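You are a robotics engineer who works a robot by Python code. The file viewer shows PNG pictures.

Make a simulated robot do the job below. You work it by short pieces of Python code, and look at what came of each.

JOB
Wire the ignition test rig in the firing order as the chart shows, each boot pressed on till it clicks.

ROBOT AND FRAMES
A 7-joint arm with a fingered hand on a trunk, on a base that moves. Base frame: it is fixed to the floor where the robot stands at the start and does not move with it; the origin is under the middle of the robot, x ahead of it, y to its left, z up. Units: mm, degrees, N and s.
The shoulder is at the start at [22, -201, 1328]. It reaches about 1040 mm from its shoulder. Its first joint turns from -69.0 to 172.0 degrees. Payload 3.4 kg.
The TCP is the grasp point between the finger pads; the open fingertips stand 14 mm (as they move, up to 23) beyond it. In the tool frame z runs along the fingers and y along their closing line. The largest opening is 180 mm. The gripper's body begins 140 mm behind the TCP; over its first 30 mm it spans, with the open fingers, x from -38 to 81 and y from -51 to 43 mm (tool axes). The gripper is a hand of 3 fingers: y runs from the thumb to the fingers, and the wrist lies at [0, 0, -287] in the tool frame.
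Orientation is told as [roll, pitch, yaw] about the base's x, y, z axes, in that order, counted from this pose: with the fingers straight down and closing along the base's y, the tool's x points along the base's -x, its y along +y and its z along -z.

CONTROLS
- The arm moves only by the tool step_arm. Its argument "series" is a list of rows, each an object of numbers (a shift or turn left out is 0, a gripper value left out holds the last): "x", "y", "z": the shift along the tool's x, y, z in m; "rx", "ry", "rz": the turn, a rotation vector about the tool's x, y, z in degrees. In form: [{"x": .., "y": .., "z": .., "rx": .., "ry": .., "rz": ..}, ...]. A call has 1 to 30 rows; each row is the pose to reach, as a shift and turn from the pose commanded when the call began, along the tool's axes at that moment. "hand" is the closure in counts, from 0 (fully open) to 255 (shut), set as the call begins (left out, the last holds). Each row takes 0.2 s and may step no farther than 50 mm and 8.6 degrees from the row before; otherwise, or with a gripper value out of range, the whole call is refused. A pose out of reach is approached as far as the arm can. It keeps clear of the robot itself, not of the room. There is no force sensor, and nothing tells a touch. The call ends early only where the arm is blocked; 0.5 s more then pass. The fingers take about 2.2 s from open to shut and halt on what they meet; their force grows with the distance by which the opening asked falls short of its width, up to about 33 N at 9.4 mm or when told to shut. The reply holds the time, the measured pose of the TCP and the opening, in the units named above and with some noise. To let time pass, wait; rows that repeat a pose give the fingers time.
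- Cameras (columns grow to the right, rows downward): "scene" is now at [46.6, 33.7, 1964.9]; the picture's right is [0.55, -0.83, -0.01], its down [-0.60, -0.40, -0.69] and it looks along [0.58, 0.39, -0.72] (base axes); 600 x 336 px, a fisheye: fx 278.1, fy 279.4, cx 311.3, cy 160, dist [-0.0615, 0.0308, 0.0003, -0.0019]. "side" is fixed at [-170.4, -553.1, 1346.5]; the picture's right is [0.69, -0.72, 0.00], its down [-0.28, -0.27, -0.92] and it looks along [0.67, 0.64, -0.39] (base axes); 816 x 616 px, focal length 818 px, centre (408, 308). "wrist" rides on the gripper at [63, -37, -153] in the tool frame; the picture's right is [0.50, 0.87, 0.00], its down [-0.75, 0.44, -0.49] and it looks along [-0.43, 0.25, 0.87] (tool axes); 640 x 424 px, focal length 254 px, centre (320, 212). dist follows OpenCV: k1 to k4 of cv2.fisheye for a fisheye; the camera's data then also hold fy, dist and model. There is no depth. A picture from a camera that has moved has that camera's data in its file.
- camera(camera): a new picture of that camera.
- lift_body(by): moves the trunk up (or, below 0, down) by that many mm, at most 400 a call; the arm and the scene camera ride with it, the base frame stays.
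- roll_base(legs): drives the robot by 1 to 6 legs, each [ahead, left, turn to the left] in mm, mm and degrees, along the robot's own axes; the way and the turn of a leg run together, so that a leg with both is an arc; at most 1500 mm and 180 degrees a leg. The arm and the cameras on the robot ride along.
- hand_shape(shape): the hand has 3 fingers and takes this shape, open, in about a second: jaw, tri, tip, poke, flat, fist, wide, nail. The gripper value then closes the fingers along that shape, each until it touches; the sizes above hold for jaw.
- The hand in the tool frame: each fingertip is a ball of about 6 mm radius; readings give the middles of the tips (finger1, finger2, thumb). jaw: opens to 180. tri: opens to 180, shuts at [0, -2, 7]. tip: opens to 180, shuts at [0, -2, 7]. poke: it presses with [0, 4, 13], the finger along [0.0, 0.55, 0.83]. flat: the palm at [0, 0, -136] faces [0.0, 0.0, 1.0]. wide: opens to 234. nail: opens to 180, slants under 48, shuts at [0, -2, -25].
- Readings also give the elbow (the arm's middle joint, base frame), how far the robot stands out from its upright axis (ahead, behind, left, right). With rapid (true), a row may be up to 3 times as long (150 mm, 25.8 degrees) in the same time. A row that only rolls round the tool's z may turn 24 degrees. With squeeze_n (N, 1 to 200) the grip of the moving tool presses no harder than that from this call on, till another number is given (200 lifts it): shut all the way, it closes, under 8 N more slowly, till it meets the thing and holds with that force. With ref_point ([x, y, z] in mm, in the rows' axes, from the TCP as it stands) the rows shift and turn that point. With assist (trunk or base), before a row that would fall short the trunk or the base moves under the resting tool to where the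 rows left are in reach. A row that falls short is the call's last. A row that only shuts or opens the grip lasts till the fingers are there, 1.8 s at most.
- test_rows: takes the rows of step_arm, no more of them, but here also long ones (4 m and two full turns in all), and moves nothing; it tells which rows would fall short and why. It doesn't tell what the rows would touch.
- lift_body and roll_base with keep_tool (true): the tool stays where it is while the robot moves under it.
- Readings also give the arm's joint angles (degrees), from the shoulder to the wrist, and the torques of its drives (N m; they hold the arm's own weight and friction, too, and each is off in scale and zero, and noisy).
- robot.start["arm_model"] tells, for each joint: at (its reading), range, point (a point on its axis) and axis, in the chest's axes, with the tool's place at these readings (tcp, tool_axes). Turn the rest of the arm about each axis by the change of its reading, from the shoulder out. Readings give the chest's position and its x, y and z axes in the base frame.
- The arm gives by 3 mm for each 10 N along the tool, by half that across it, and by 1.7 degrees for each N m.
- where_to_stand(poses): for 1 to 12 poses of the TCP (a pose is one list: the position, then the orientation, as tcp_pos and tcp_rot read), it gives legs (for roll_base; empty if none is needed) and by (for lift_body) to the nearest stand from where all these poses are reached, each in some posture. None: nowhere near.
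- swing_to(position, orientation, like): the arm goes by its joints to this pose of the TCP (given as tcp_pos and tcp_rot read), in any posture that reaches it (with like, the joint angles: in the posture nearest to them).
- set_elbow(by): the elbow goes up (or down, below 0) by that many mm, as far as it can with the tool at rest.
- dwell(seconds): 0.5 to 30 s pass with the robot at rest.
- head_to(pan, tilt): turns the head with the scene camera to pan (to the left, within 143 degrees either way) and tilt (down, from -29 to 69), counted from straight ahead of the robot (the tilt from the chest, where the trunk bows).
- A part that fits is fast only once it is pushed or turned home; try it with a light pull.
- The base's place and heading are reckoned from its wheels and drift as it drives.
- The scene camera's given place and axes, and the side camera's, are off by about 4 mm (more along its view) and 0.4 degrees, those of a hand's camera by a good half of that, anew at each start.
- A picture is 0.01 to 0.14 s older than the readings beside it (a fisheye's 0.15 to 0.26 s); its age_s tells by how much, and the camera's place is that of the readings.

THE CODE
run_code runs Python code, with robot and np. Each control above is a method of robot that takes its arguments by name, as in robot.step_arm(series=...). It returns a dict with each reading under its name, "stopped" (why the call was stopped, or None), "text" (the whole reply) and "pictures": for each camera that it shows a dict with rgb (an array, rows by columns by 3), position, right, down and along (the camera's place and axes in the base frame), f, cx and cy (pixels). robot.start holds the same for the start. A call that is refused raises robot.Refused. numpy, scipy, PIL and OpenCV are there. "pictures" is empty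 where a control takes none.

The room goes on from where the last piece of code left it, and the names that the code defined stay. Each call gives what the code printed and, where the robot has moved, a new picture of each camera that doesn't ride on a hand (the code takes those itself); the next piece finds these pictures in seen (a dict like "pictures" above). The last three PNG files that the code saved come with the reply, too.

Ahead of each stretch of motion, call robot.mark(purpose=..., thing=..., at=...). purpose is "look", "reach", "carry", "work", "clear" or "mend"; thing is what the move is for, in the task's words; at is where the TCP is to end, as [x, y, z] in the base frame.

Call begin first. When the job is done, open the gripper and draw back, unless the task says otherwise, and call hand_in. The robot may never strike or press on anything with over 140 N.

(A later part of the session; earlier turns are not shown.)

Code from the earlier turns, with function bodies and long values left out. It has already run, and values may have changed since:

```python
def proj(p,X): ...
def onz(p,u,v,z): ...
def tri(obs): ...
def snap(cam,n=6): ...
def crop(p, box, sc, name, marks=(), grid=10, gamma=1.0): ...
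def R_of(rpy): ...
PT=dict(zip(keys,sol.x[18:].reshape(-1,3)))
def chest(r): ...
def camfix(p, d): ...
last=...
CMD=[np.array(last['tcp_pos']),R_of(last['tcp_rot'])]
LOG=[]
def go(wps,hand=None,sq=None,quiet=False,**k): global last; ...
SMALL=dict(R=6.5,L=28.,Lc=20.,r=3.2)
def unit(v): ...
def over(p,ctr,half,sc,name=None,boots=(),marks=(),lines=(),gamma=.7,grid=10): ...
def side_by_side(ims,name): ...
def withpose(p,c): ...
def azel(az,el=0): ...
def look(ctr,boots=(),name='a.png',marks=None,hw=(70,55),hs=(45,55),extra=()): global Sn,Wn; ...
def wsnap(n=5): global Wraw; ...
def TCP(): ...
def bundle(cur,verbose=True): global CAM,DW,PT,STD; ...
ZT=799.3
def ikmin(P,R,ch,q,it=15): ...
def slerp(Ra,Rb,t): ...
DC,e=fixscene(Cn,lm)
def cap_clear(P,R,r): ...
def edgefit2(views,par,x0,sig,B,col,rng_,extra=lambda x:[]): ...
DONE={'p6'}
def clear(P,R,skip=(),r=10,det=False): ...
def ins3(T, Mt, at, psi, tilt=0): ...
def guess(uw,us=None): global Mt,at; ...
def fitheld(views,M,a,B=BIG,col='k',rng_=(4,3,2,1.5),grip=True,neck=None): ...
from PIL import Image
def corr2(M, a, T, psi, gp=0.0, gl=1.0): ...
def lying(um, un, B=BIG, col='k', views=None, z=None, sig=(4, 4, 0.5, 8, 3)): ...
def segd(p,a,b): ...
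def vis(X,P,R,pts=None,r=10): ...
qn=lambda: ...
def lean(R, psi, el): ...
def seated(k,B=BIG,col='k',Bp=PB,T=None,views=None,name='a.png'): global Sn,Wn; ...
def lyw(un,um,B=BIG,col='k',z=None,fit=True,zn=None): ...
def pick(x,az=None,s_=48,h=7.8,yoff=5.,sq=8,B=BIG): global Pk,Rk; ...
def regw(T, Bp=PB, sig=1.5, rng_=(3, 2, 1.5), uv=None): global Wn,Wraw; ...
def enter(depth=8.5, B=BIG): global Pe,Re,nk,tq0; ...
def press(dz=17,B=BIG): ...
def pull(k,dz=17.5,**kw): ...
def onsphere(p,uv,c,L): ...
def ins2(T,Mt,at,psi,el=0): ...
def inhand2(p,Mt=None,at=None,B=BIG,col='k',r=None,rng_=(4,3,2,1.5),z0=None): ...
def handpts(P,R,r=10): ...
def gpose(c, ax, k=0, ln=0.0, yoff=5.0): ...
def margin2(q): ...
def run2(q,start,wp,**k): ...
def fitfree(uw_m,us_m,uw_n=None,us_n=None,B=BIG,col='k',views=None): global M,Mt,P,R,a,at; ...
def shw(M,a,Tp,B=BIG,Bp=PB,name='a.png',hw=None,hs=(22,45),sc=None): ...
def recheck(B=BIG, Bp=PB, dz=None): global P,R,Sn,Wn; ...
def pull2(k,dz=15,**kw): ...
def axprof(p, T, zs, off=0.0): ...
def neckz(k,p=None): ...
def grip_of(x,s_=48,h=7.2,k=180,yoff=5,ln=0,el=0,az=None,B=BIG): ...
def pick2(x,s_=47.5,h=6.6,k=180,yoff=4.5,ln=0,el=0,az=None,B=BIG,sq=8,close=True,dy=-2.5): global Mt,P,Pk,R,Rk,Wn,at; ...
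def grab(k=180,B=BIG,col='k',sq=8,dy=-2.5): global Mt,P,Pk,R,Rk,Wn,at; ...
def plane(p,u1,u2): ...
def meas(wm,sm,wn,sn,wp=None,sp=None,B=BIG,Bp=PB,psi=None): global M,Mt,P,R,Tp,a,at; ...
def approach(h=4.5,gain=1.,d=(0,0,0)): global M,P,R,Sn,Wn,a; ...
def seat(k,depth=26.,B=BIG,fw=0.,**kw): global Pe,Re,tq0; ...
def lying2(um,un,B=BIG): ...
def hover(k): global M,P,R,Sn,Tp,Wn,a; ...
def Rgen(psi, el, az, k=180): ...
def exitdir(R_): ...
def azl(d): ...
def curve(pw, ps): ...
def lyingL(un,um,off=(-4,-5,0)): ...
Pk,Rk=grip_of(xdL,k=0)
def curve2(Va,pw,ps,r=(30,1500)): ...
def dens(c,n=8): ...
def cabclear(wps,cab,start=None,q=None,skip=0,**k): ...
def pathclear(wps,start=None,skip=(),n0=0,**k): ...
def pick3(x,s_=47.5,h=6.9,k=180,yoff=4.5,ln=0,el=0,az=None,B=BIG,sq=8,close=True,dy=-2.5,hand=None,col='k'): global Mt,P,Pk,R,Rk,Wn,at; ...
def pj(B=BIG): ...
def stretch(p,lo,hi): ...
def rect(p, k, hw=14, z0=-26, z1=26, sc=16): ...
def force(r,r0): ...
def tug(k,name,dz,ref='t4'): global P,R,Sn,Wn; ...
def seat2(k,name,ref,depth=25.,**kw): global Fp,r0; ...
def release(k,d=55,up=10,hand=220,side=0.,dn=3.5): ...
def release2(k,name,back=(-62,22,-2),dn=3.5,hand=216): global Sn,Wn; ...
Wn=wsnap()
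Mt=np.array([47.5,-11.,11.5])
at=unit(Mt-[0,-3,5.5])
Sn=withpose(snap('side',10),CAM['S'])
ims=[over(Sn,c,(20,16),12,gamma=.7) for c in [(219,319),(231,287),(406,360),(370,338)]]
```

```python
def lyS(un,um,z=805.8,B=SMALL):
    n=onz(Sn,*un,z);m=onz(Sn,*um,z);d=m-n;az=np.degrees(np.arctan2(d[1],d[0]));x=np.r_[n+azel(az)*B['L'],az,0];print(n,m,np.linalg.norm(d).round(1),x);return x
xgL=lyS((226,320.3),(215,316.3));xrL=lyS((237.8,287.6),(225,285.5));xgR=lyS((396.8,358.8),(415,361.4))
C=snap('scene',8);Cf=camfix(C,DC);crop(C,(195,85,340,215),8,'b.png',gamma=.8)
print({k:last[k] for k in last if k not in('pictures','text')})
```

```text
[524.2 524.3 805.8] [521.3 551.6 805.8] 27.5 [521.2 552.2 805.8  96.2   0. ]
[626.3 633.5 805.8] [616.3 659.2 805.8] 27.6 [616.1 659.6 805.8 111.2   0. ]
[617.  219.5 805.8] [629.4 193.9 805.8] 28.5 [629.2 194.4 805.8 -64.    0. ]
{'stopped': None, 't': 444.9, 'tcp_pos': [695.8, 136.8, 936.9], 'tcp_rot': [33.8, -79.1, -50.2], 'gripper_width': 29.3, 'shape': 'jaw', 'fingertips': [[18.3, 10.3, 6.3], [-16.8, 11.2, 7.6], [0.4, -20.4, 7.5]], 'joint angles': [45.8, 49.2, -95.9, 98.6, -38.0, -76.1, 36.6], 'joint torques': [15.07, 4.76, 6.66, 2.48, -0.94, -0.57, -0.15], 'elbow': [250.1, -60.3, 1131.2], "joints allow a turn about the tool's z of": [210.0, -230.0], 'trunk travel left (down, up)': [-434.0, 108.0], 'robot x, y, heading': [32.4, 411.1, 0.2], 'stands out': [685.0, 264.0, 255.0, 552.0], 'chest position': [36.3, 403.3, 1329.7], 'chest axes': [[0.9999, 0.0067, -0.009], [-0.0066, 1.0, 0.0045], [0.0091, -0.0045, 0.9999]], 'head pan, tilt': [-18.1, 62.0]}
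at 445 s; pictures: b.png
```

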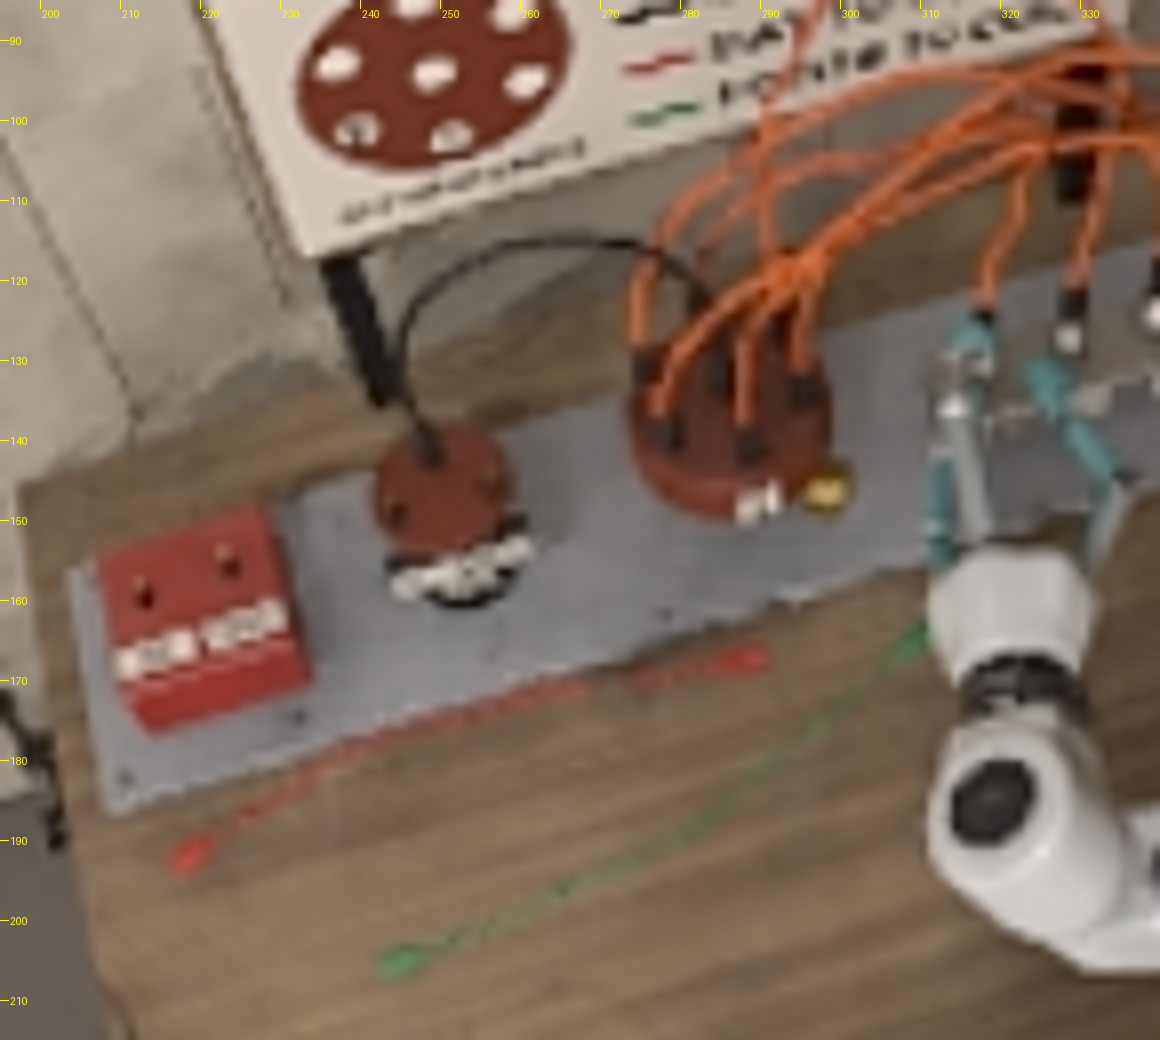

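```python
ch0=chest(last);D1=set(DONE);print(sorted(DONE))
MtS=np.array([40,-4,10.5]);atS=unit(MtS-[0,-1.5,7])
for dy in (0,130,200,260):
    ch=(ch0[0]+[0,dy,0],ch0[1]);print('dy',dy)
    for k_ in ('neg','pos','pts','bat'):
        o=[]
        for psi in (-20,-10,0,10):
            Pi,Ri=ins3(PT[k_]+[0,0,8],MtS,atS,psi,0);q,e,pts=ikmin(Pi,Ri,ch,np.array([67,25,-119,95,-20,-94,34.]),40)
            o.append((psi,round(float(margin2(q))),round(float(e)),[round(float(v)) for v in vis(PT[k_],Pi,Ri,pts)]))
        print('  ',k_,o)
for k_,oth in (('neg',()),('neg',('pos',)),('pos',()),('pos',('neg',)),('pts',()),('pts',('bat',)),('bat',()),('bat',('pts',))):
    DONE.clear();DONE.update(D1|set(oth))
    print(k_,oth,[(psi,clear(*ins3(PT[k_]+[0,0,-14],MtS,atS,psi,0),skip=(k_,))[:2]) for psi in (-15,0)])
DONE.clear();DONE.update(D1)
```

```text
['ht', 'p1', 'p2', 'p3', 'p4', 'p5', 'p6', 't1', 't2', 't3', 't4', 't5', 't6', 'tc']
dy 0
   neg [(-20, 15, 0, [29, 65]), (-10, 23, 0, [25, 44]), (0, 26, 0, [19, 37]), (10, 22, 0, [10, 33])]
   pos [(-20, 16, 0, [30, 74]), (-10, 22, 0, [26, 46]), (0, 27, 0, [21, 33]), (10, 24, 0, [12, 29])]
   pts [(-20, 0, 6, [31, 169]), (-10, 11, 0, [27, 103]), (0, 19, 0, [22, 64]), (10, 24, 0, [13, 44])]
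   bat [(-20, 0, 269, [31, 47]), (-10, 1, 0, [28, 140]), (0, 10, 0, [23, 81]), (10, 18, 0, [15, 51])]
dy 130
   neg [(-20, 19, 0, [29, 94]), (-10, 26, 0, [25, 86]), (0, 22, 0, [19, 83]), (10, 20, 0, [10, 76])]
   pos [(-20, 16, 0, [30, 89]), (-10, 25, 0, [26, 75]), (0, 24, 0, [21, 71]), (10, 21, 0, [12, 67])]
   pts [(-20, 21, 0, [31, 124]), (-10, 27, 0, [27, 95]), (0, 25, 0, [22, 78]), (10, 22, 0, [13, 69])]
   bat [(-20, 15, 0, [31, 139]), (-10, 23, 0, [28, 101]), (0, 26, 0, [23, 77]), (10, 23, 0, [15, 66])]
dy 200
   neg [(-20, 23, 0, [29, 124]), (-10, 24, 0, [25, 120]), (0, 21, 0, [19, 117]), (10, 19, 0, [10, 101])]
   pos [(-20, 19, 0, [30, 111]), (-10, 26, 0, [26, 104]), (0, 22, 0, [21, 102]), (10, 19, 0, [12, 93])]
   pts [(-20, 20, 0, [31, 128]), (-10, 28, 0, [27, 108]), (0, 24, 0, [22, 98]), (10, 21, 0, [13, 88])]
   bat [(-20, 20, 0, [31, 132]), (-10, 27, 0, [28, 106]), (0, 25, 0, [23, 91]), (10, 22, 0, [15, 83])]
dy 260
   neg [(-20, 27, 0, [29, 156]), (-10, 23, 0, [25, 154]), (0, 20, 0, [19, 142]), (10, 18, 0, [10, 113])]
   pos [(-20, 23, 0, [30, 137]), (-10, 24, 0, [26, 134]), (0, 20, 0, [21, 131]), (10, 19, 0, [12, 113])]
   pts [(-20, 22, 0, [31, 141]), (-10, 26, 0, [27, 127]), (0, 23, 0, [22, 120]), (10, 20, 0, [13, 107])]
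   bat [(-20, 20, 0, [31, 138]), (-10, 27, 0, [28, 119]), (0, 24, 0, [23, 110]), (10, 21, 0, [15, 100])]
neg () [(-15, [('coil', 7.0), ('ht', 16.0)]), (0, [('coil', 9.1), ('ht', 17.4)])]
neg ('pos',) [(-15, [('coil', 7.0), ('ht', 16.0)]), (0, [('coil', 9.1), ('ht', 17.4)])]
pos () [(-15, [('ht', 20.9), ('coil', 21.5)]), (0, [('ht', 19.1), ('coil', 20.4)])]
pos ('neg',) [(-15, [('ht', 20.9), ('coil', 21.5)]), (0, [('ht', 19.1), ('coil', 20.4)])]
pts () [(-15, [('box', 0.4), ('bat', 23.9)]), (0, [('box', 3.0), ('bat', 32.8)])]
pts ('bat',) [(-15, [('box', 0.4), ('bat', 19.9)]), (0, [('box', 3.0), ('bat', 27.7)])]
bat () [(-15, [('box', 6.6), ('pts', 40.9)]), (0, [('box', 3.6), ('pts', 35.2)])]
bat ('pts',) [(-15, [('box', 6.6), ('pts', 30.6)]), (0, [('box', 3.6), ('pts', 24.0)])]
at 445 s; pictures: none, as the robot has not moved
```

```python
x=xgR.copy()
for k in (180,0):
  for daz,el in ((0,8),(-10,8)):
    Pk_,Rk_=grip_of(x,s_=40,k=k,h=7,az=x[3]+daz,el=el,B=SMALL)
    Pm=np.array((620,185,900.));Rm=lean(slerp(CMD[1],Rk_,.5),-15,55)
    wps=[(CMD[0]+[-45,15,-5],lean(slerp(CMD[1],Rm,.35),-16,24)),(Pm,Rm),(Pk_+[0,0,28],Rk_)]
    q,info,pts=run2(qn(),CMD,wps);print(k,daz,q.round(),info,min(c[1] for c in pathclear(wps)[:-1]))
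    sg=1 if k==180 else -1
    Mt_=np.array([40*sg,-6,14.]);at_=unit(Mt_-[0,-1.5,7])
    for psi in (-10,):
        Pi,Ri=ins3(PT['neg']+[0,0,14],Mt_,at_,psi,0)
        w2=[(Pk_+[-5,5,45],Rk_),(np.array([610,330,935.]),lean(slerp(Rk_,Ri,.4),-10,55)),(Pi+[-50,0,12],slerp(Rk_,Ri,.9)),(Pi,Ri)]
        q2,info,pts=run2(q,wps[-1],w2);print('     ',psi,q2.round(),info,'vis',vis(PT['neg'],Pi,Ri,pts),clear(Pi-[0,0,28],Ri,skip=('neg',)))
for nm,x_ in (('gL',xgL),('rL',xrL)):
    for el in (8,20):
        Pk_,Rk_=grip_of(x_,s_=40,k=180,h=7,el=el,B=SMALL);q,e,pts=ikmin(Pk_,Rk_,ch0,np.array([55,26,-92,127,54,-95,100.]),60);print(nm,el,q.round(),round(e,1),round(float(margin2(q))))
```

```text
180 0 [  84.   37. -114.  101.   73.  -69. -135.] {'mg': 22, 'mx': 8, 'err': 0.0, 'q6': 67, 'ez': 1140, 'tot': 425} 30.6
      -10 [ 52.  17. -97.  88. -28. -85.  24.] {'mg': 21, 'mx': 10, 'err': 0.0, 'q6': 71, 'ez': 1094, 'tot': 421} vis (np.float64(32.2), 24) [('coil', 13.8), ('ht', 16.6), ('pos', 30.5)]
180 -10 [  83.   36. -112.   99.   74.  -72. -127.] {'mg': 22, 'mx': 8, 'err': 0.0, 'q6': 69, 'ez': 1140, 'tot': 415} 30.7
      -10 [ 53.  17. -98.  88. -28. -86.  24.] {'mg': 21, 'mx': 10, 'err': 0.0, 'q6': 73, 'ez': 1099, 'tot': 407} vis (np.float64(32.2), 22) [('coil', 13.8), ('ht', 16.6), ('pos', 30.5)]
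0 0 [ 56.  36. -76.  97.  56. -91.  33.] {'mg': 22, 'mx': 9, 'err': 0.0, 'q6': 76, 'ez': 1138, 'tot': 229} 34.0
      -10 [ 31.  11. -67.  84. -48. -72. 172.] {'mg': 0, 'mx': 9, 'err': 0.8, 'q6': 72, 'ez': 1006, 'tot': 403} vis (np.float64(17.9), 131) [('ht', 15.8), ('coil', 22.8), ('pos', 30.9)]
0 -10 [ 56.  34. -74.  95.  55. -93.  42.] {'mg': 22, 'mx': 8, 'err': 0.0, 'q6': 76, 'ez': 1138, 'tot': 236} 33.3
      -10 [ 31.  11. -68.  84. -48. -73. 172.] {'mg': 0, 'mx': 9, 'err': 1.2, 'q6': 73, 'ez': 1008, 'tot': 390} vis (np.float64(17.9), 127) [('ht', 15.8), ('coil', 22.8), ('pos', 30.9)]
gL 8 [ 59.  16. -87.  95.  62. -79.  74.] 0.0 36
gL 20 [ 56.  22. -84.  98.  65. -69.  68.] 0.0 45
rL 8 [ 67. -15. -88.  42.  75. -74.  36.] 0.0 8
rL 20 [ 66.  -9. -83.  45.  83. -70.  29.] 0.0 14
at 445 s; pictures: none, as the robot has not moved
```

```python
crop(Sn,(380,100,540,300),5,'a.png',gamma=.7)
psA=[(511,283),(514,255),(521,220),(519,180),(507,148),(485,129),(460,121)]
psB=[(450,121),(425,128),(409,153),(407,200),(413,240)]
cA=curve([(315,180),(300,205),(275,235),(265,265),(235,305),(222,340),(222,375),(245,410),(265,423)],psA)
cB=curve([(396,423),(415,390),(450,357)],psB);print(cA.round(),cB.round())
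```

```text
[[ 759.  119.  944.]
 [ 758.  115.  971.]
 [ 752.  105. 1007.]
 [ 752.  108. 1042.]
 [ 731.   99. 1084.]
 [ 717.  104. 1114.]
 [ 704.  119. 1137.]
 [ 696.  152. 1151.]
 [ 697.  174. 1154.]] [[ 717.  279. 1103.]
 [ 772.  313. 1112.]
 [ 686.  258.  996.]]
at 445 s; pictures: a.png
```

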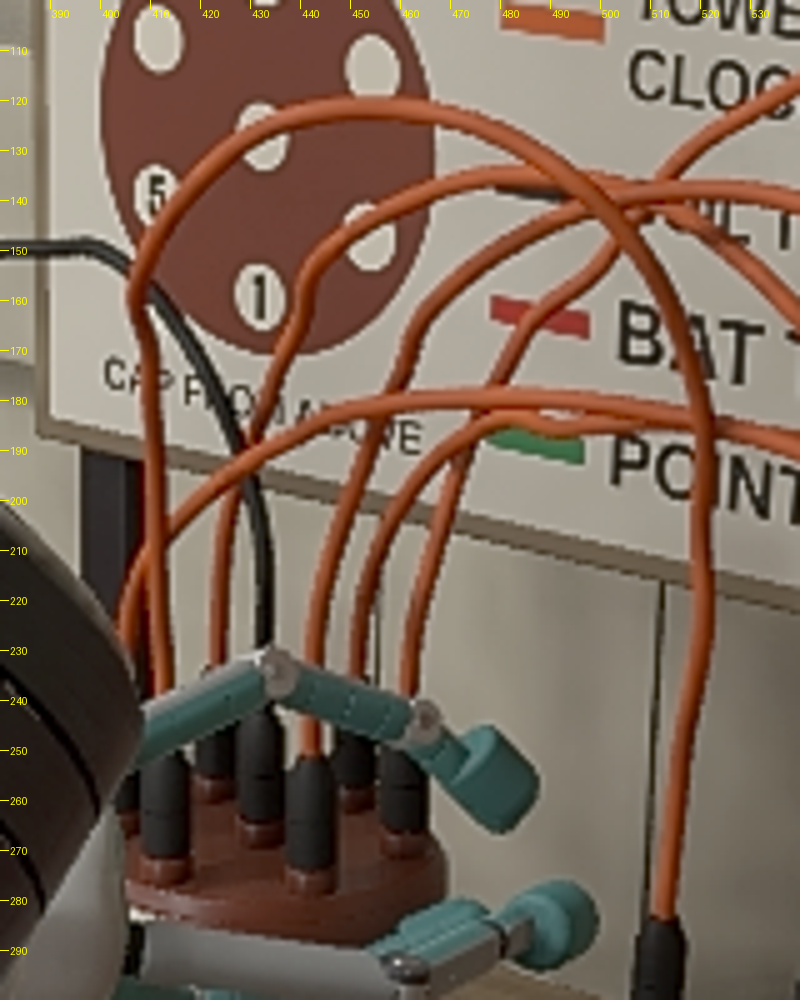

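```python
L1=np.vstack([cA,[692,225,1143],[693,262,1105],[700,272,1040],[708,274,950]])
Pk_,Rk_=grip_of(x,s_=40,k=180,h=7,az=x[3],el=8,B=SMALL)
for pm,ps_,el in (((615,185,895),-15,50),((605,190,885),-10,45)):
    Pm=np.array(pm,float);Rm=lean(slerp(CMD[1],Rk_,.55),ps_,el)
    wps=[(CMD[0]+[-48,15,-10],lean(slerp(CMD[1],Rm,.35),-16,22)),(Pm,Rm),(Pk_+[0,0,28],Rk_)]
    q,info,pts=run2(qn(),CMD,wps);print(q.round(),info,pathclear(wps),cabclear(wps,L1),vis(x[:3],*wps[-1],pts))
Mt_=np.array([40,-6,14.]);at_=unit(Mt_-[0,-1.5,7]);Pi,Ri=ins3(PT['neg']+[0,0,14],Mt_,at_,-12,0)
w2=[(Pk_+[-8,5,45],Rk_),(np.array([600,335,935.]),lean(slerp(Rk_,Ri,.4),-10,55)),(Pi+[-50,0,12],slerp(Rk_,Ri,.9)),(Pi,Ri)]
print(cabclear(w2,L1,start=wps[-1],q=q))
```

```text
[  86.   36. -116.  101.   73.  -68. -135.] {'mg': 22, 'mx': 8, 'err': 0.0, 'q6': 66, 'ez': 1139, 'tot': 431} [('p1', 56.5), ('p1', 69.6), ('p1', 81.2), ('t4', 90.1), ('t4', 91.4), ('cap', 92.6), ('cap', 91.7), ('cap', 91.0), ('cap', 90.7), ('cap', 90.9), ('table', 88.2), ('table', 84.1), ('table', 80.1), ('table', 76.1), ('table', 71.9), ('table', 67.5), ('table', 62.7), ('table', 57.4), ('table', 52.0), ('table', 46.7), ('table', 41.3), ('table', 35.8), ('table', 30.3), ('table', 27.6)] [(58, 139), (72, 148), (84, 155), (95, 159), (102, 161), (102, 162), (101, 161), (102, 160), (103, 158), (104, 155), (107, 151), (110, 147), (114, 141), (117, 134), (117, 128), (109, 120), (99, 113), (90, 104), (80, 95), (71, 86), (63, 75), (58, 64), (51, 50), (43, 42)] (np.float64(36.0), 234)
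[  89.   35. -120.  101.   75.  -65. -134.] {'mg': 22, 'mx': 9, 'err': 0.0, 'q6': 61, 'ez': 1139, 'tot': 448} [('p1', 56.4), ('p1', 69.1), ('p1', 80.5), ('t4', 89.8), ('t4', 91.8), ('cap', 93.5), ('table', 90.9), ('table', 87.5), ('table', 84.1), ('table', 80.9), ('table', 77.5), ('table', 72.2), ('table', 67.8), ('table', 63.6), ('table', 59.5), ('table', 55.5), ('table', 51.7), ('table', 47.6), ('table', 43.3), ('table', 39.3), ('table', 35.6), ('table', 32.2), ('table', 29.1), ('table', 27.6)] [(58, 139), (71, 147), (83, 154), (95, 159), (103, 162), (103, 164), (104, 168), (107, 170), (110, 172), (115, 173), (120, 172), (125, 168), (128, 163), (127, 155), (121, 147), (113, 138), (104, 128), (94, 117), (84, 105), (74, 93), (66, 80), (59, 67), (51, 51), (43, 42)] (np.float64(36.0), 243)
[(53, 49), (46, 57), (54, 67), (63, 79), (68, 91), (74, 103), (80, 115), (87, 127), (92, 138), (97, 149), (101, 159), (106, 167), (109, 174), (112, 179), (115, 183), (116, 186), (117, 187), (117, 187), (117, 186), (116, 184), (114, 182), (111, 177), (107, 169), (107, 165)]
at 445 s; pictures: none, as the robot has not moved
```

```python
Pm=np.array((615,185,895.));Rm=lean(slerp(CMD[1],Rk_,.55),-15,50)
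wps=[(CMD[0]+[-48,15,-10],lean(slerp(CMD[1],Rm,.35),-16,22)),(Pm,Rm),(Pk_+[0,0,24],Rk_)]
robot.mark(purpose='reach',thing='right boot of the green wire',at=Pk_.round().tolist())
go(wps,hand=226)
look(x[:3]-azel(x[3])*26,boots=[(x[:3],azel(x[3]),SMALL)])
print(proj(Wn,x[:3]),proj(Wn,x[:3]-azel(x[3])*28))
Image.fromarray(Wn['rgb']).resize((1280,848)).save('b.png')
```

```text
t 450.5 n 24 tcp [607.9, 228.7, 836.3] err [ 1.1 -0.3 -1. ] [ 0.1  0.  -0.1] w 20.3 tips [[14.2, 8.0, 7.7], [-14.5, 8.8, 6.6], [-0.1, -16.2, 6.6]] q [  86.   36. -117.  101.   74.  -68. -134.]
[337.8 132.1] [318.6 166.3]
at 450 s; pictures: scene, side, a.png, b.png
```

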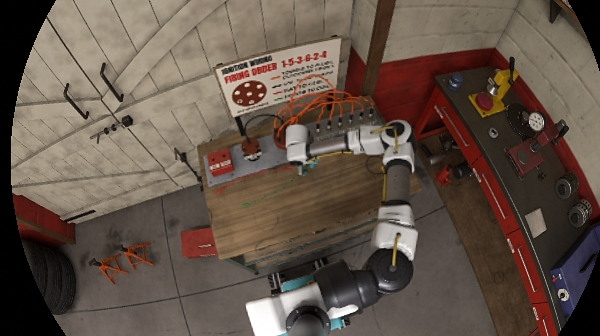

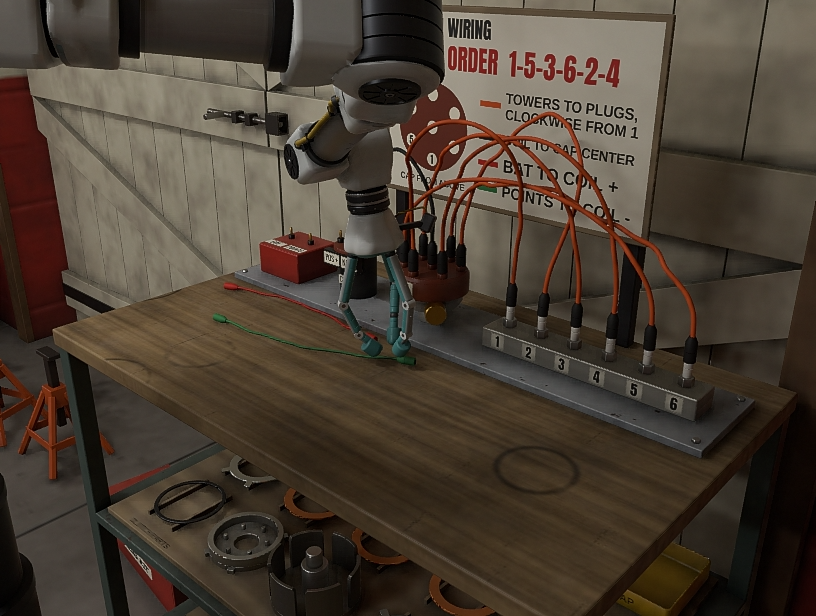

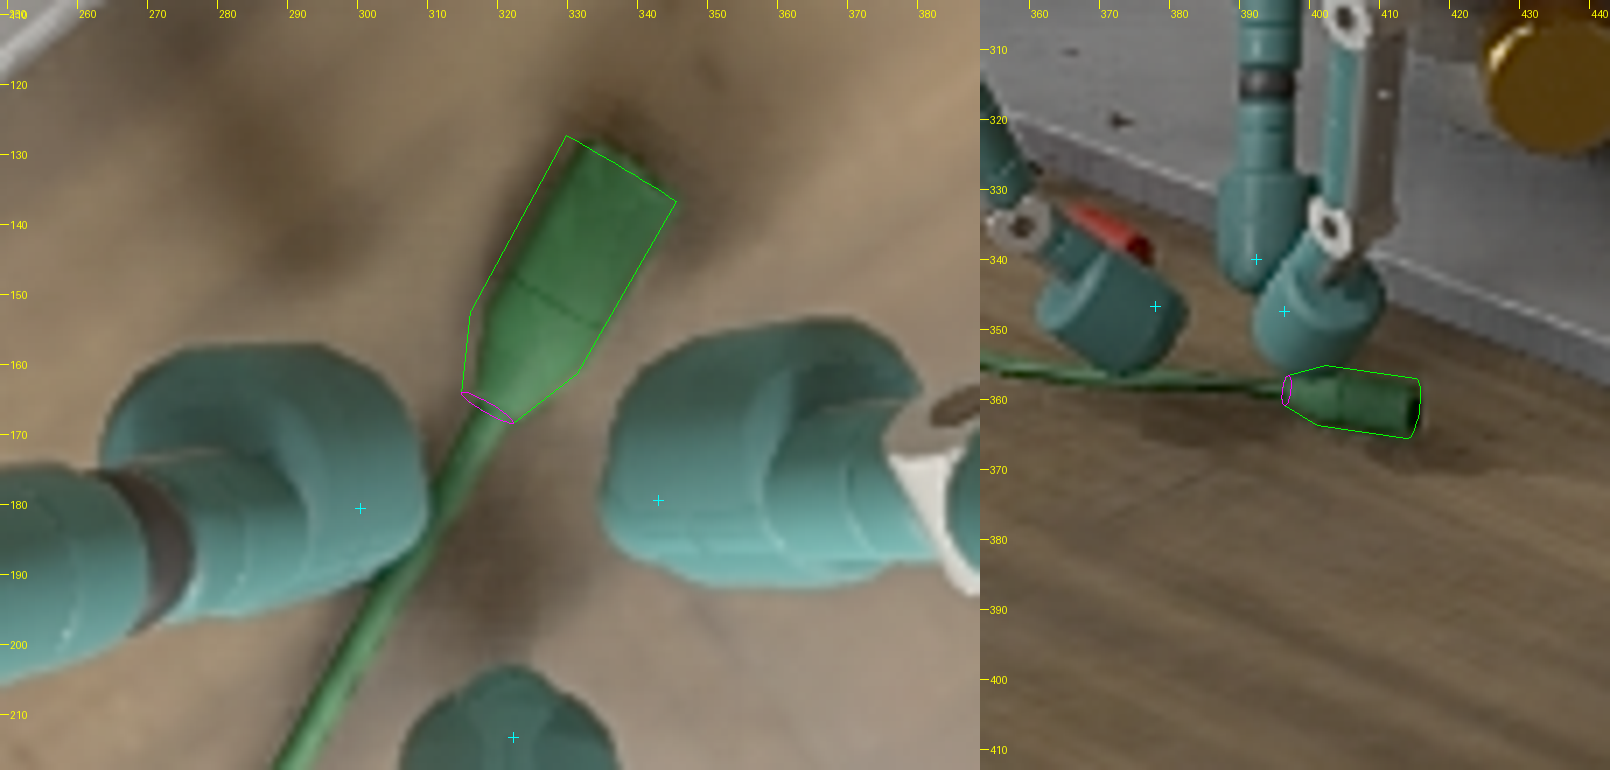

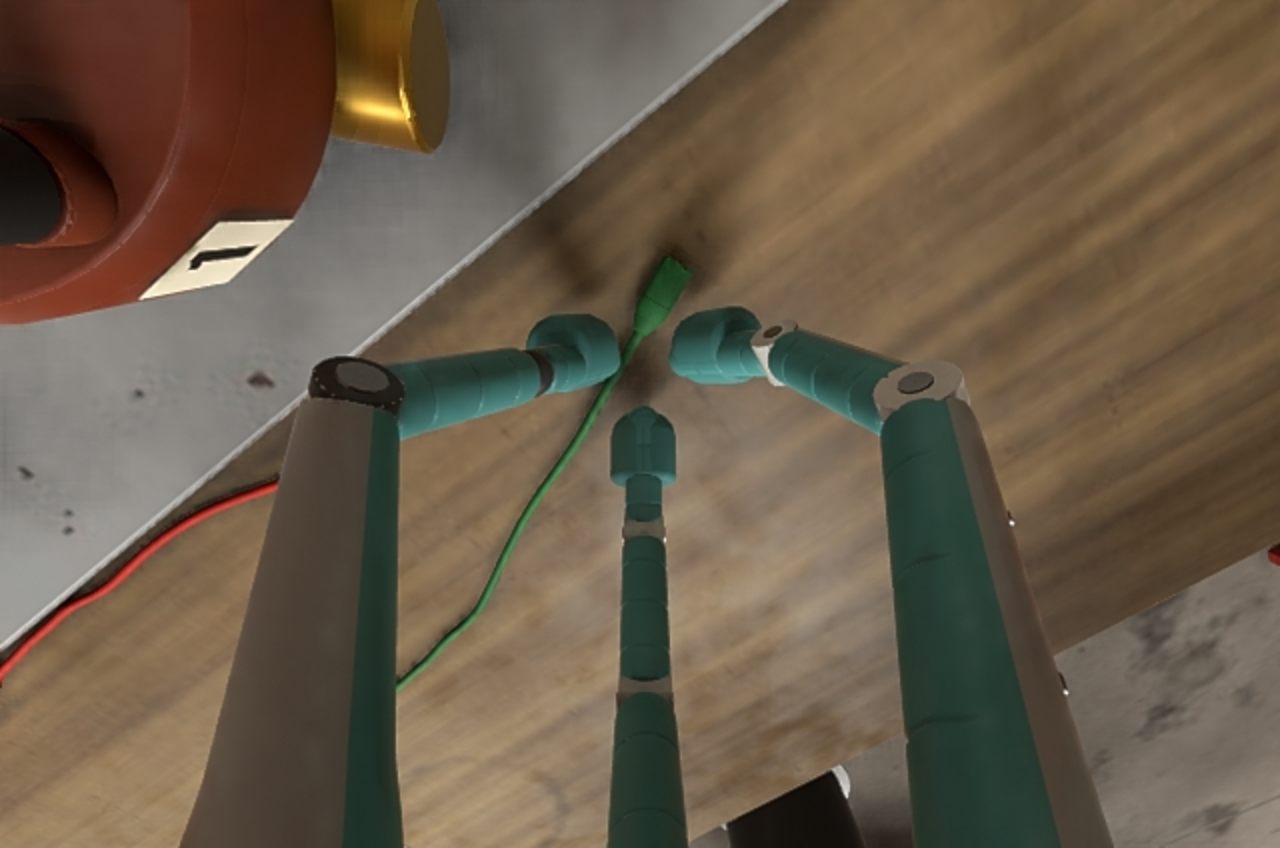

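```python
for i,r in enumerate(LOG):
    if r['tcp_pos'][2]<822 and i>0:
        j=i
        while LOG[j]['tcp_pos'][2]<825: j-=1
        R_=R_of(r['tcp_rot']);tz=(np.array(r['tcp_pos'])+np.array(r['fingertips'])@R_.T)[:,2]-ZT
        print(i,np.round(r['tcp_pos']),'tip heights',tz.round(1),'w',r['gripper_width'],'Fz',force(r,LOG[j])[2].round(1))
print(tri([(Wn,338.6,132.6),(Sn,414.8,361.5)]),tri([(Wn,319.6,166.5),(Sn,396.6,358.8)]))
crop(Sn,(370,348,420,370),24,'a.png',gamma=.7,grid=5)
```

```text
3 [ 647. -122.  820.] tip heights [ 8.7  6.8 33.2] w 28.7 Fz -2.6
4 [ 646. -122.  820.] tip heights [16.2 16.9 20.9] w 7.9 Fz -8.5
5 [ 646. -125.  819.] tip heights [ 7.2  8.1 32.5] w 27.9 Fz -6.8
6 [ 643. -124.  815.] tip heights [ 8.1  9.4 20.5] w 16.9 Fz -0.3
10 [ 581. -184.  815.] tip heights [7.9 8.4 8.4] w 32.8 Fz -1.8
11 [ 580. -184.  814.] tip heights [7.9 7.7 7.9] w 12.5 Fz -1.7
26 [633. 267. 821.] tip heights [13.2 15.8 16.9] w 20.3 Fz -2.5
27 [633. 267. 821.] tip heights [11.9 13.6 14.7] w 0.4 Fz -1.9
30 [378. 648. 818.] tip heights [12.1 10.1 12.8] w 0.0 Fz 1.5
31 [378. 648. 818.] tip heights [11.9 10.9 11.8] w 35.8 Fz 1.9
33 [596. 267. 814.] tip heights [7.6 8.  7.8] w 26.7 Fz -2.5
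34 [597. 268. 817.] tip heights [8.  8.8 8.9] w 3.0 Fz -4.3
44 [535. 421. 815.] tip heights [8.2 8.6 8.2] w 27.3 Fz -2.0
45 [537. 422. 816.] tip heights [8.9 8.7 8.2] w 4.7 Fz -7.5
55 [507. -82. 818.] tip heights [ 8.8 12.4 16.4] w 25.6 Fz -6.0
56 [508. -83. 818.] tip heights [ 9.6 11.9 13. ] w 6.1 Fz -4.9
71 [513. 339. 814.] tip heights [7.2 8.1 7.7] w 26.4 Fz -1.7
72 [511. 340. 815.] tip heights [8.7 9.1 7.1] w 4.3 Fz -3.2
80 [564. -70. 815.] tip heights [7.5 8.6 8. ] w 25.3 Fz 0.4
81 [566. -72. 814.] tip heights [7.3 6.8 6.8] w 3.9 Fz -0.3
107 [438. 447. 815.] tip heights [8.9 8.9 8.8] w 26.9 Fz -4.0
108 [442. 448. 814.] tip heights [8.2 7.6 7.4] w 5.6 Fz -6.0
116 [443. -60. 814.] tip heights [7.5 7.7 7.4] w 27.1 Fz -4.1
117 [444. -62. 814.] tip heights [8.6 8.7 8.5] w 4.5 Fz -5.7
126 [406. 369. 814.] tip heights [8.5 7.5 8. ] w 22.2 Fz -5.0
127 [405. 369. 815.] tip heights [7.5 8.9 7.5] w 3.6 Fz -5.9
145 [480. -42. 815.] tip heights [8.1 7.4 9.1] w 25.2 Fz -2.7
146 [482. -43. 814.] tip heights [7.5 8.2 7.8] w 4.7 Fz -5.6
155 [375. 433. 816.] tip heights [9.1 9.6 9.6] w 25.8 Fz -0.4
156 [374. 434. 815.] tip heights [7.6 7.8 7.6] w 4.0 Fz -4.9
164 [424. -68. 816.] tip heights [9.3 8.8 9.7] w 28.7 Fz -5.3
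165 [425. -70. 812.] tip heights [7.9 9.4 8.9] w 17.2 Fz 0.2
(array([628.8, 193.9, 805.9]), [array([ 0.1, -0.3]), array([-0.1, -0. ])]) (array([616.4, 219.2, 806.1]), [array([-0.1,  0.2]), array([0.1, 0. ])])
at 450 s; pictures: a.png
```

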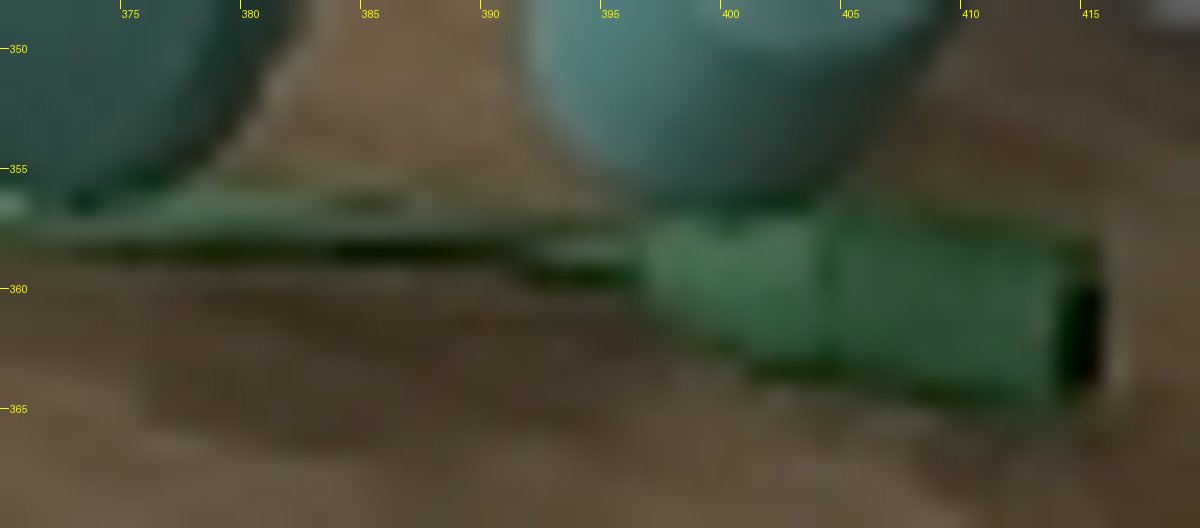

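```python
SMALL.update(R=6.1,r=2.8)
x=lyw((319.6,166.5),(338.6,132.6),B=SMALL,col='g',z=805.6)
pick3(x,s_=39.5,h=6.7,k=180,yoff=3.5,el=2,B=SMALL,dy=-1.5,col='g')
```

```text
neck [616.3 219.1 805.6] mouth [628.6 194.1 805.6] len 27.8 az -63.9
edges [101] res 0.33 [628.9 193.4 805.6 -63.1   0.7]
E [-0.1 -2.5  0. ]
t 451.5 n 4 tcp [608.8, 231.6, 815.3] err [0.9 1.8 2.6] [ 0.2 -0.1 -0.1] w 20.8 tips [[14.2, 8.0, 7.7], [-14.5, 8.8, 6.6], [-0.1, -16.2, 6.6]] q [  83.   37. -115.   97.   78.  -63. -142.]
[21.12, -1.72, 6.54, -1.39, -0.98, -0.07, -0.12]
t 453.5 n 9 tcp [610.1, 231.1, 815.1] err [0.8 0.7 2.4] [ 0.2 -0.2 -0.1] w 0.1 tips [[6.3, 5.9, 7.5], [-5.5, 4.6, 7.3], [0.1, -5.0, 8.7]] q [  83.   36. -115.   96.   78.  -63. -142.]
edges [89] res 0.4 in hand: mouth [40. -7.  8.] axis [ 98.7 -16.    1.3] at grip [ 0.  -0.5  7.5]
[ 1.2 -1.7  3.3] [19.46, -0.64, 5.6, -0.96, -0.84, -0.19, -0.06]
at 454 s; pictures: scene, side, a.png
```

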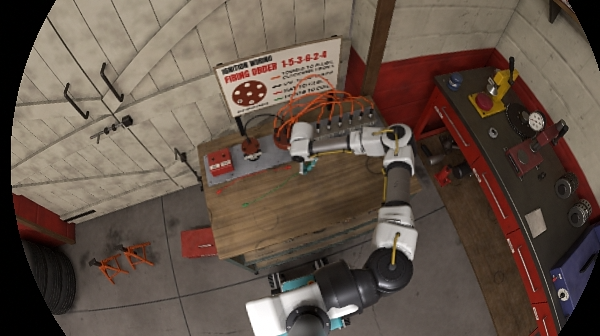

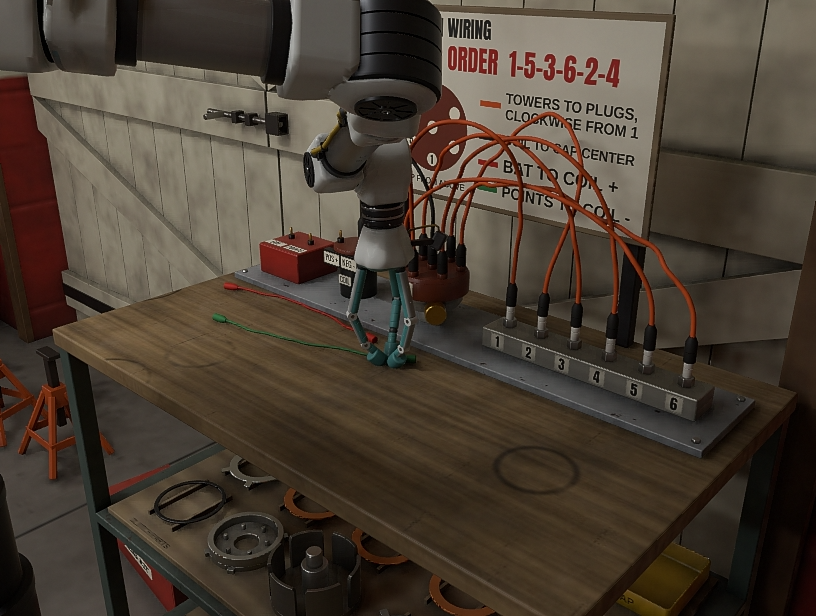

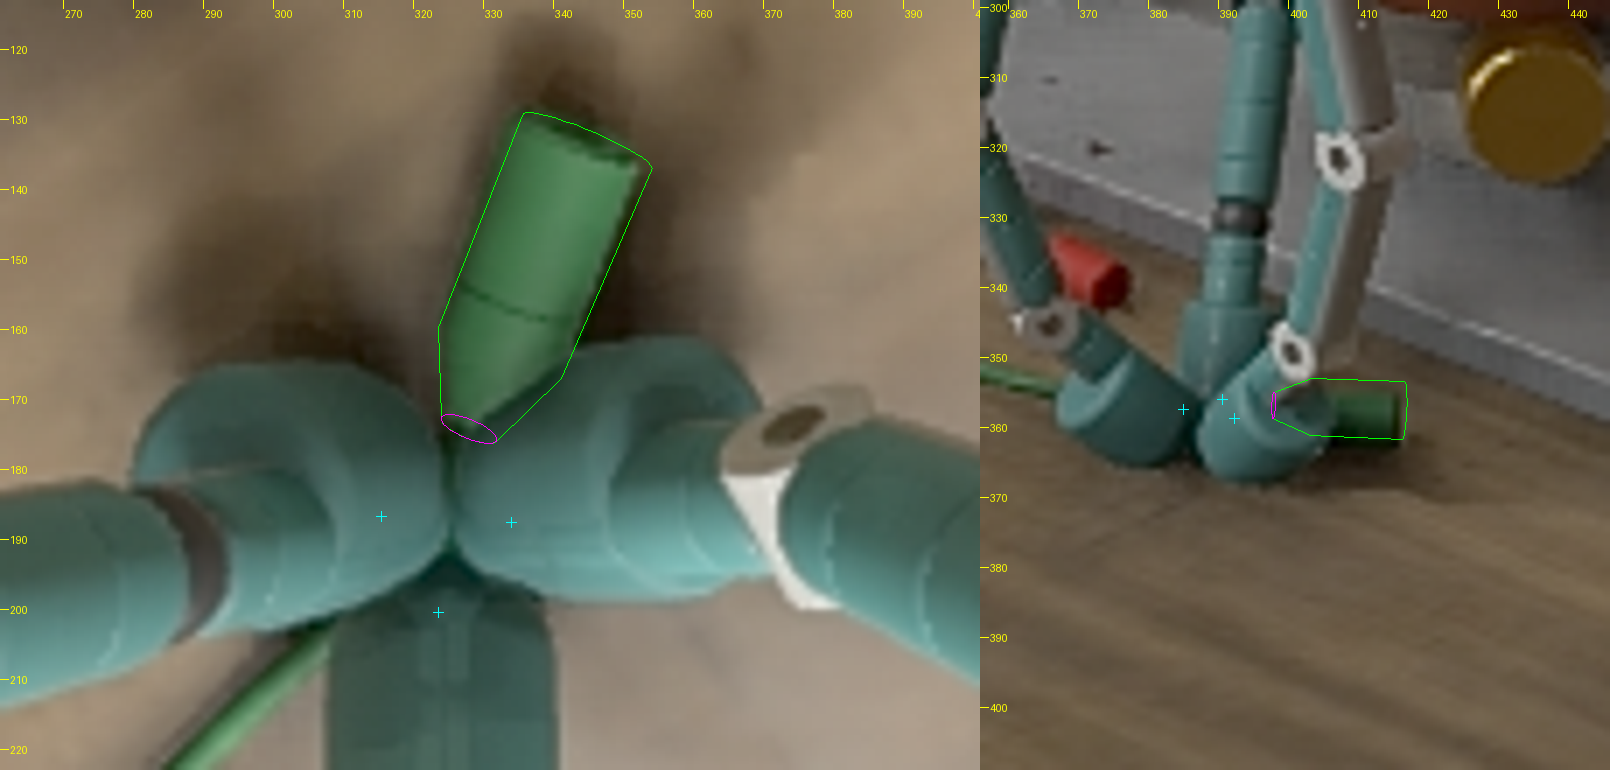

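```python
Mt_=np.array([40,-6,14.]);at_=unit(Mt_-[0,-1.5,7]);Pi,Ri=ins3(PT['neg']+[0,0,14],Mt_,at_,-12,0)
robot.mark(purpose='carry',thing='green wire to coil NEG',at=Pi.round().tolist())
go([(Pk+[-4,5,32],Rk)],v=9,nmin=4)
Wn=wsnap();P,R=TCP()
look(P+R@Mt*.45,boots=[(P+R@Mt,R@at,SMALL)])
```

```text
t 455.0 n 5 tcp [604.6, 236.0, 844.0] err [-0.7  0.6 -0.7] [ 0.  -0.2 -0.1] w 0.1 tips [[6.3, 5.9, 7.5], [-5.5, 4.6, 7.3], [0.1, -5.0, 8.7]] q [  86.   38. -114.  100.   79.  -66. -140.]
at 455 s; pictures: scene, side, a.png
```

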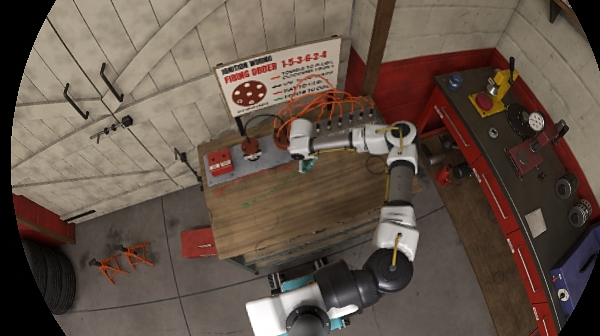

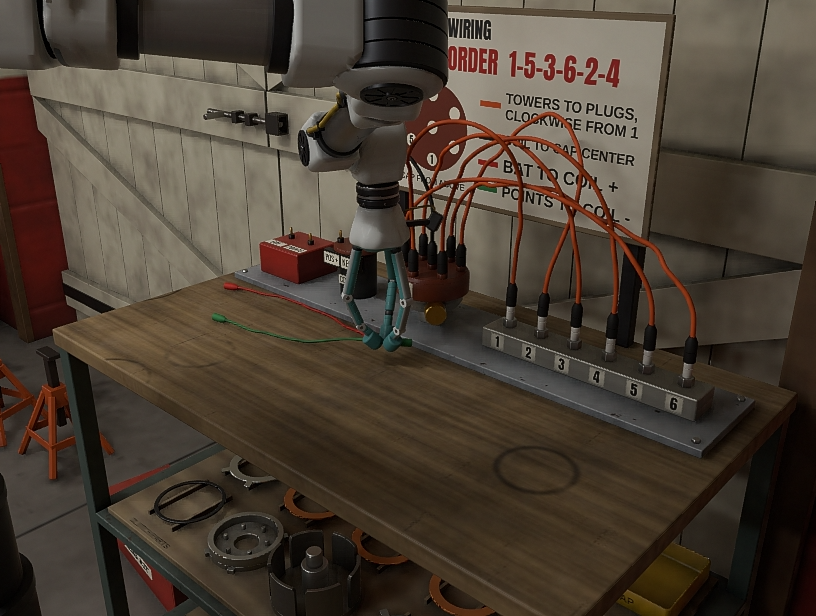

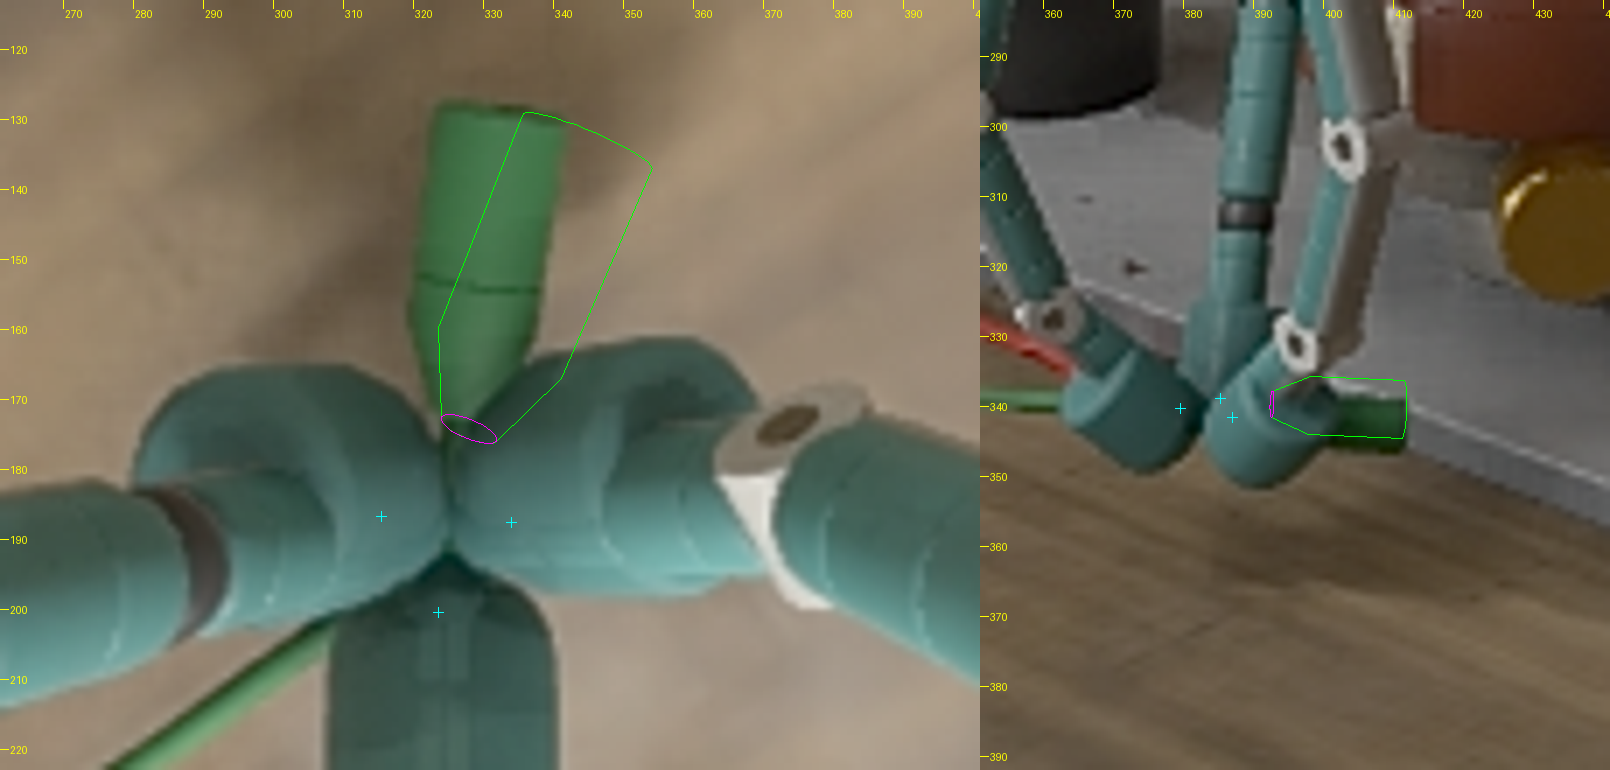

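```python
Wn=wsnap(10);Sn=withpose(snap('side',12),CAM['S']);P,R=TCP()
side_by_side([over(Wn,(322,165),(36,44),12,gamma=.6),over(Sn,(390,338),(30,22),16,gamma=.6)],'a.png')
M,e=tri([(Wn,332.6,129.2),(Sn,411.3,342.6)]);print(R.T@(M-P),e)
Ns=onsphere(Wn,(326.0,173),M,28);print([R.T@(n-P) for n in Ns])
print([R.T@(c-P) for c in curve([(305,203),(290,213),(278,222)],[(362,339.5),(350,339),(320,338)])])
```

```text
[ 37.5 -13.8  14.7] [array([ 0.1, -0.2]), array([-0.1, -0. ])]
[array([14.9, -5.7,  0.3]), array([11.8, -3.7,  9.7])]
[array([-19.8,  -3.1,  19.8]), array([-32.4,  -9.2,  18.6]), array([-43.9, -13.8,  17.9])]
at 455 s; pictures: a.png
```

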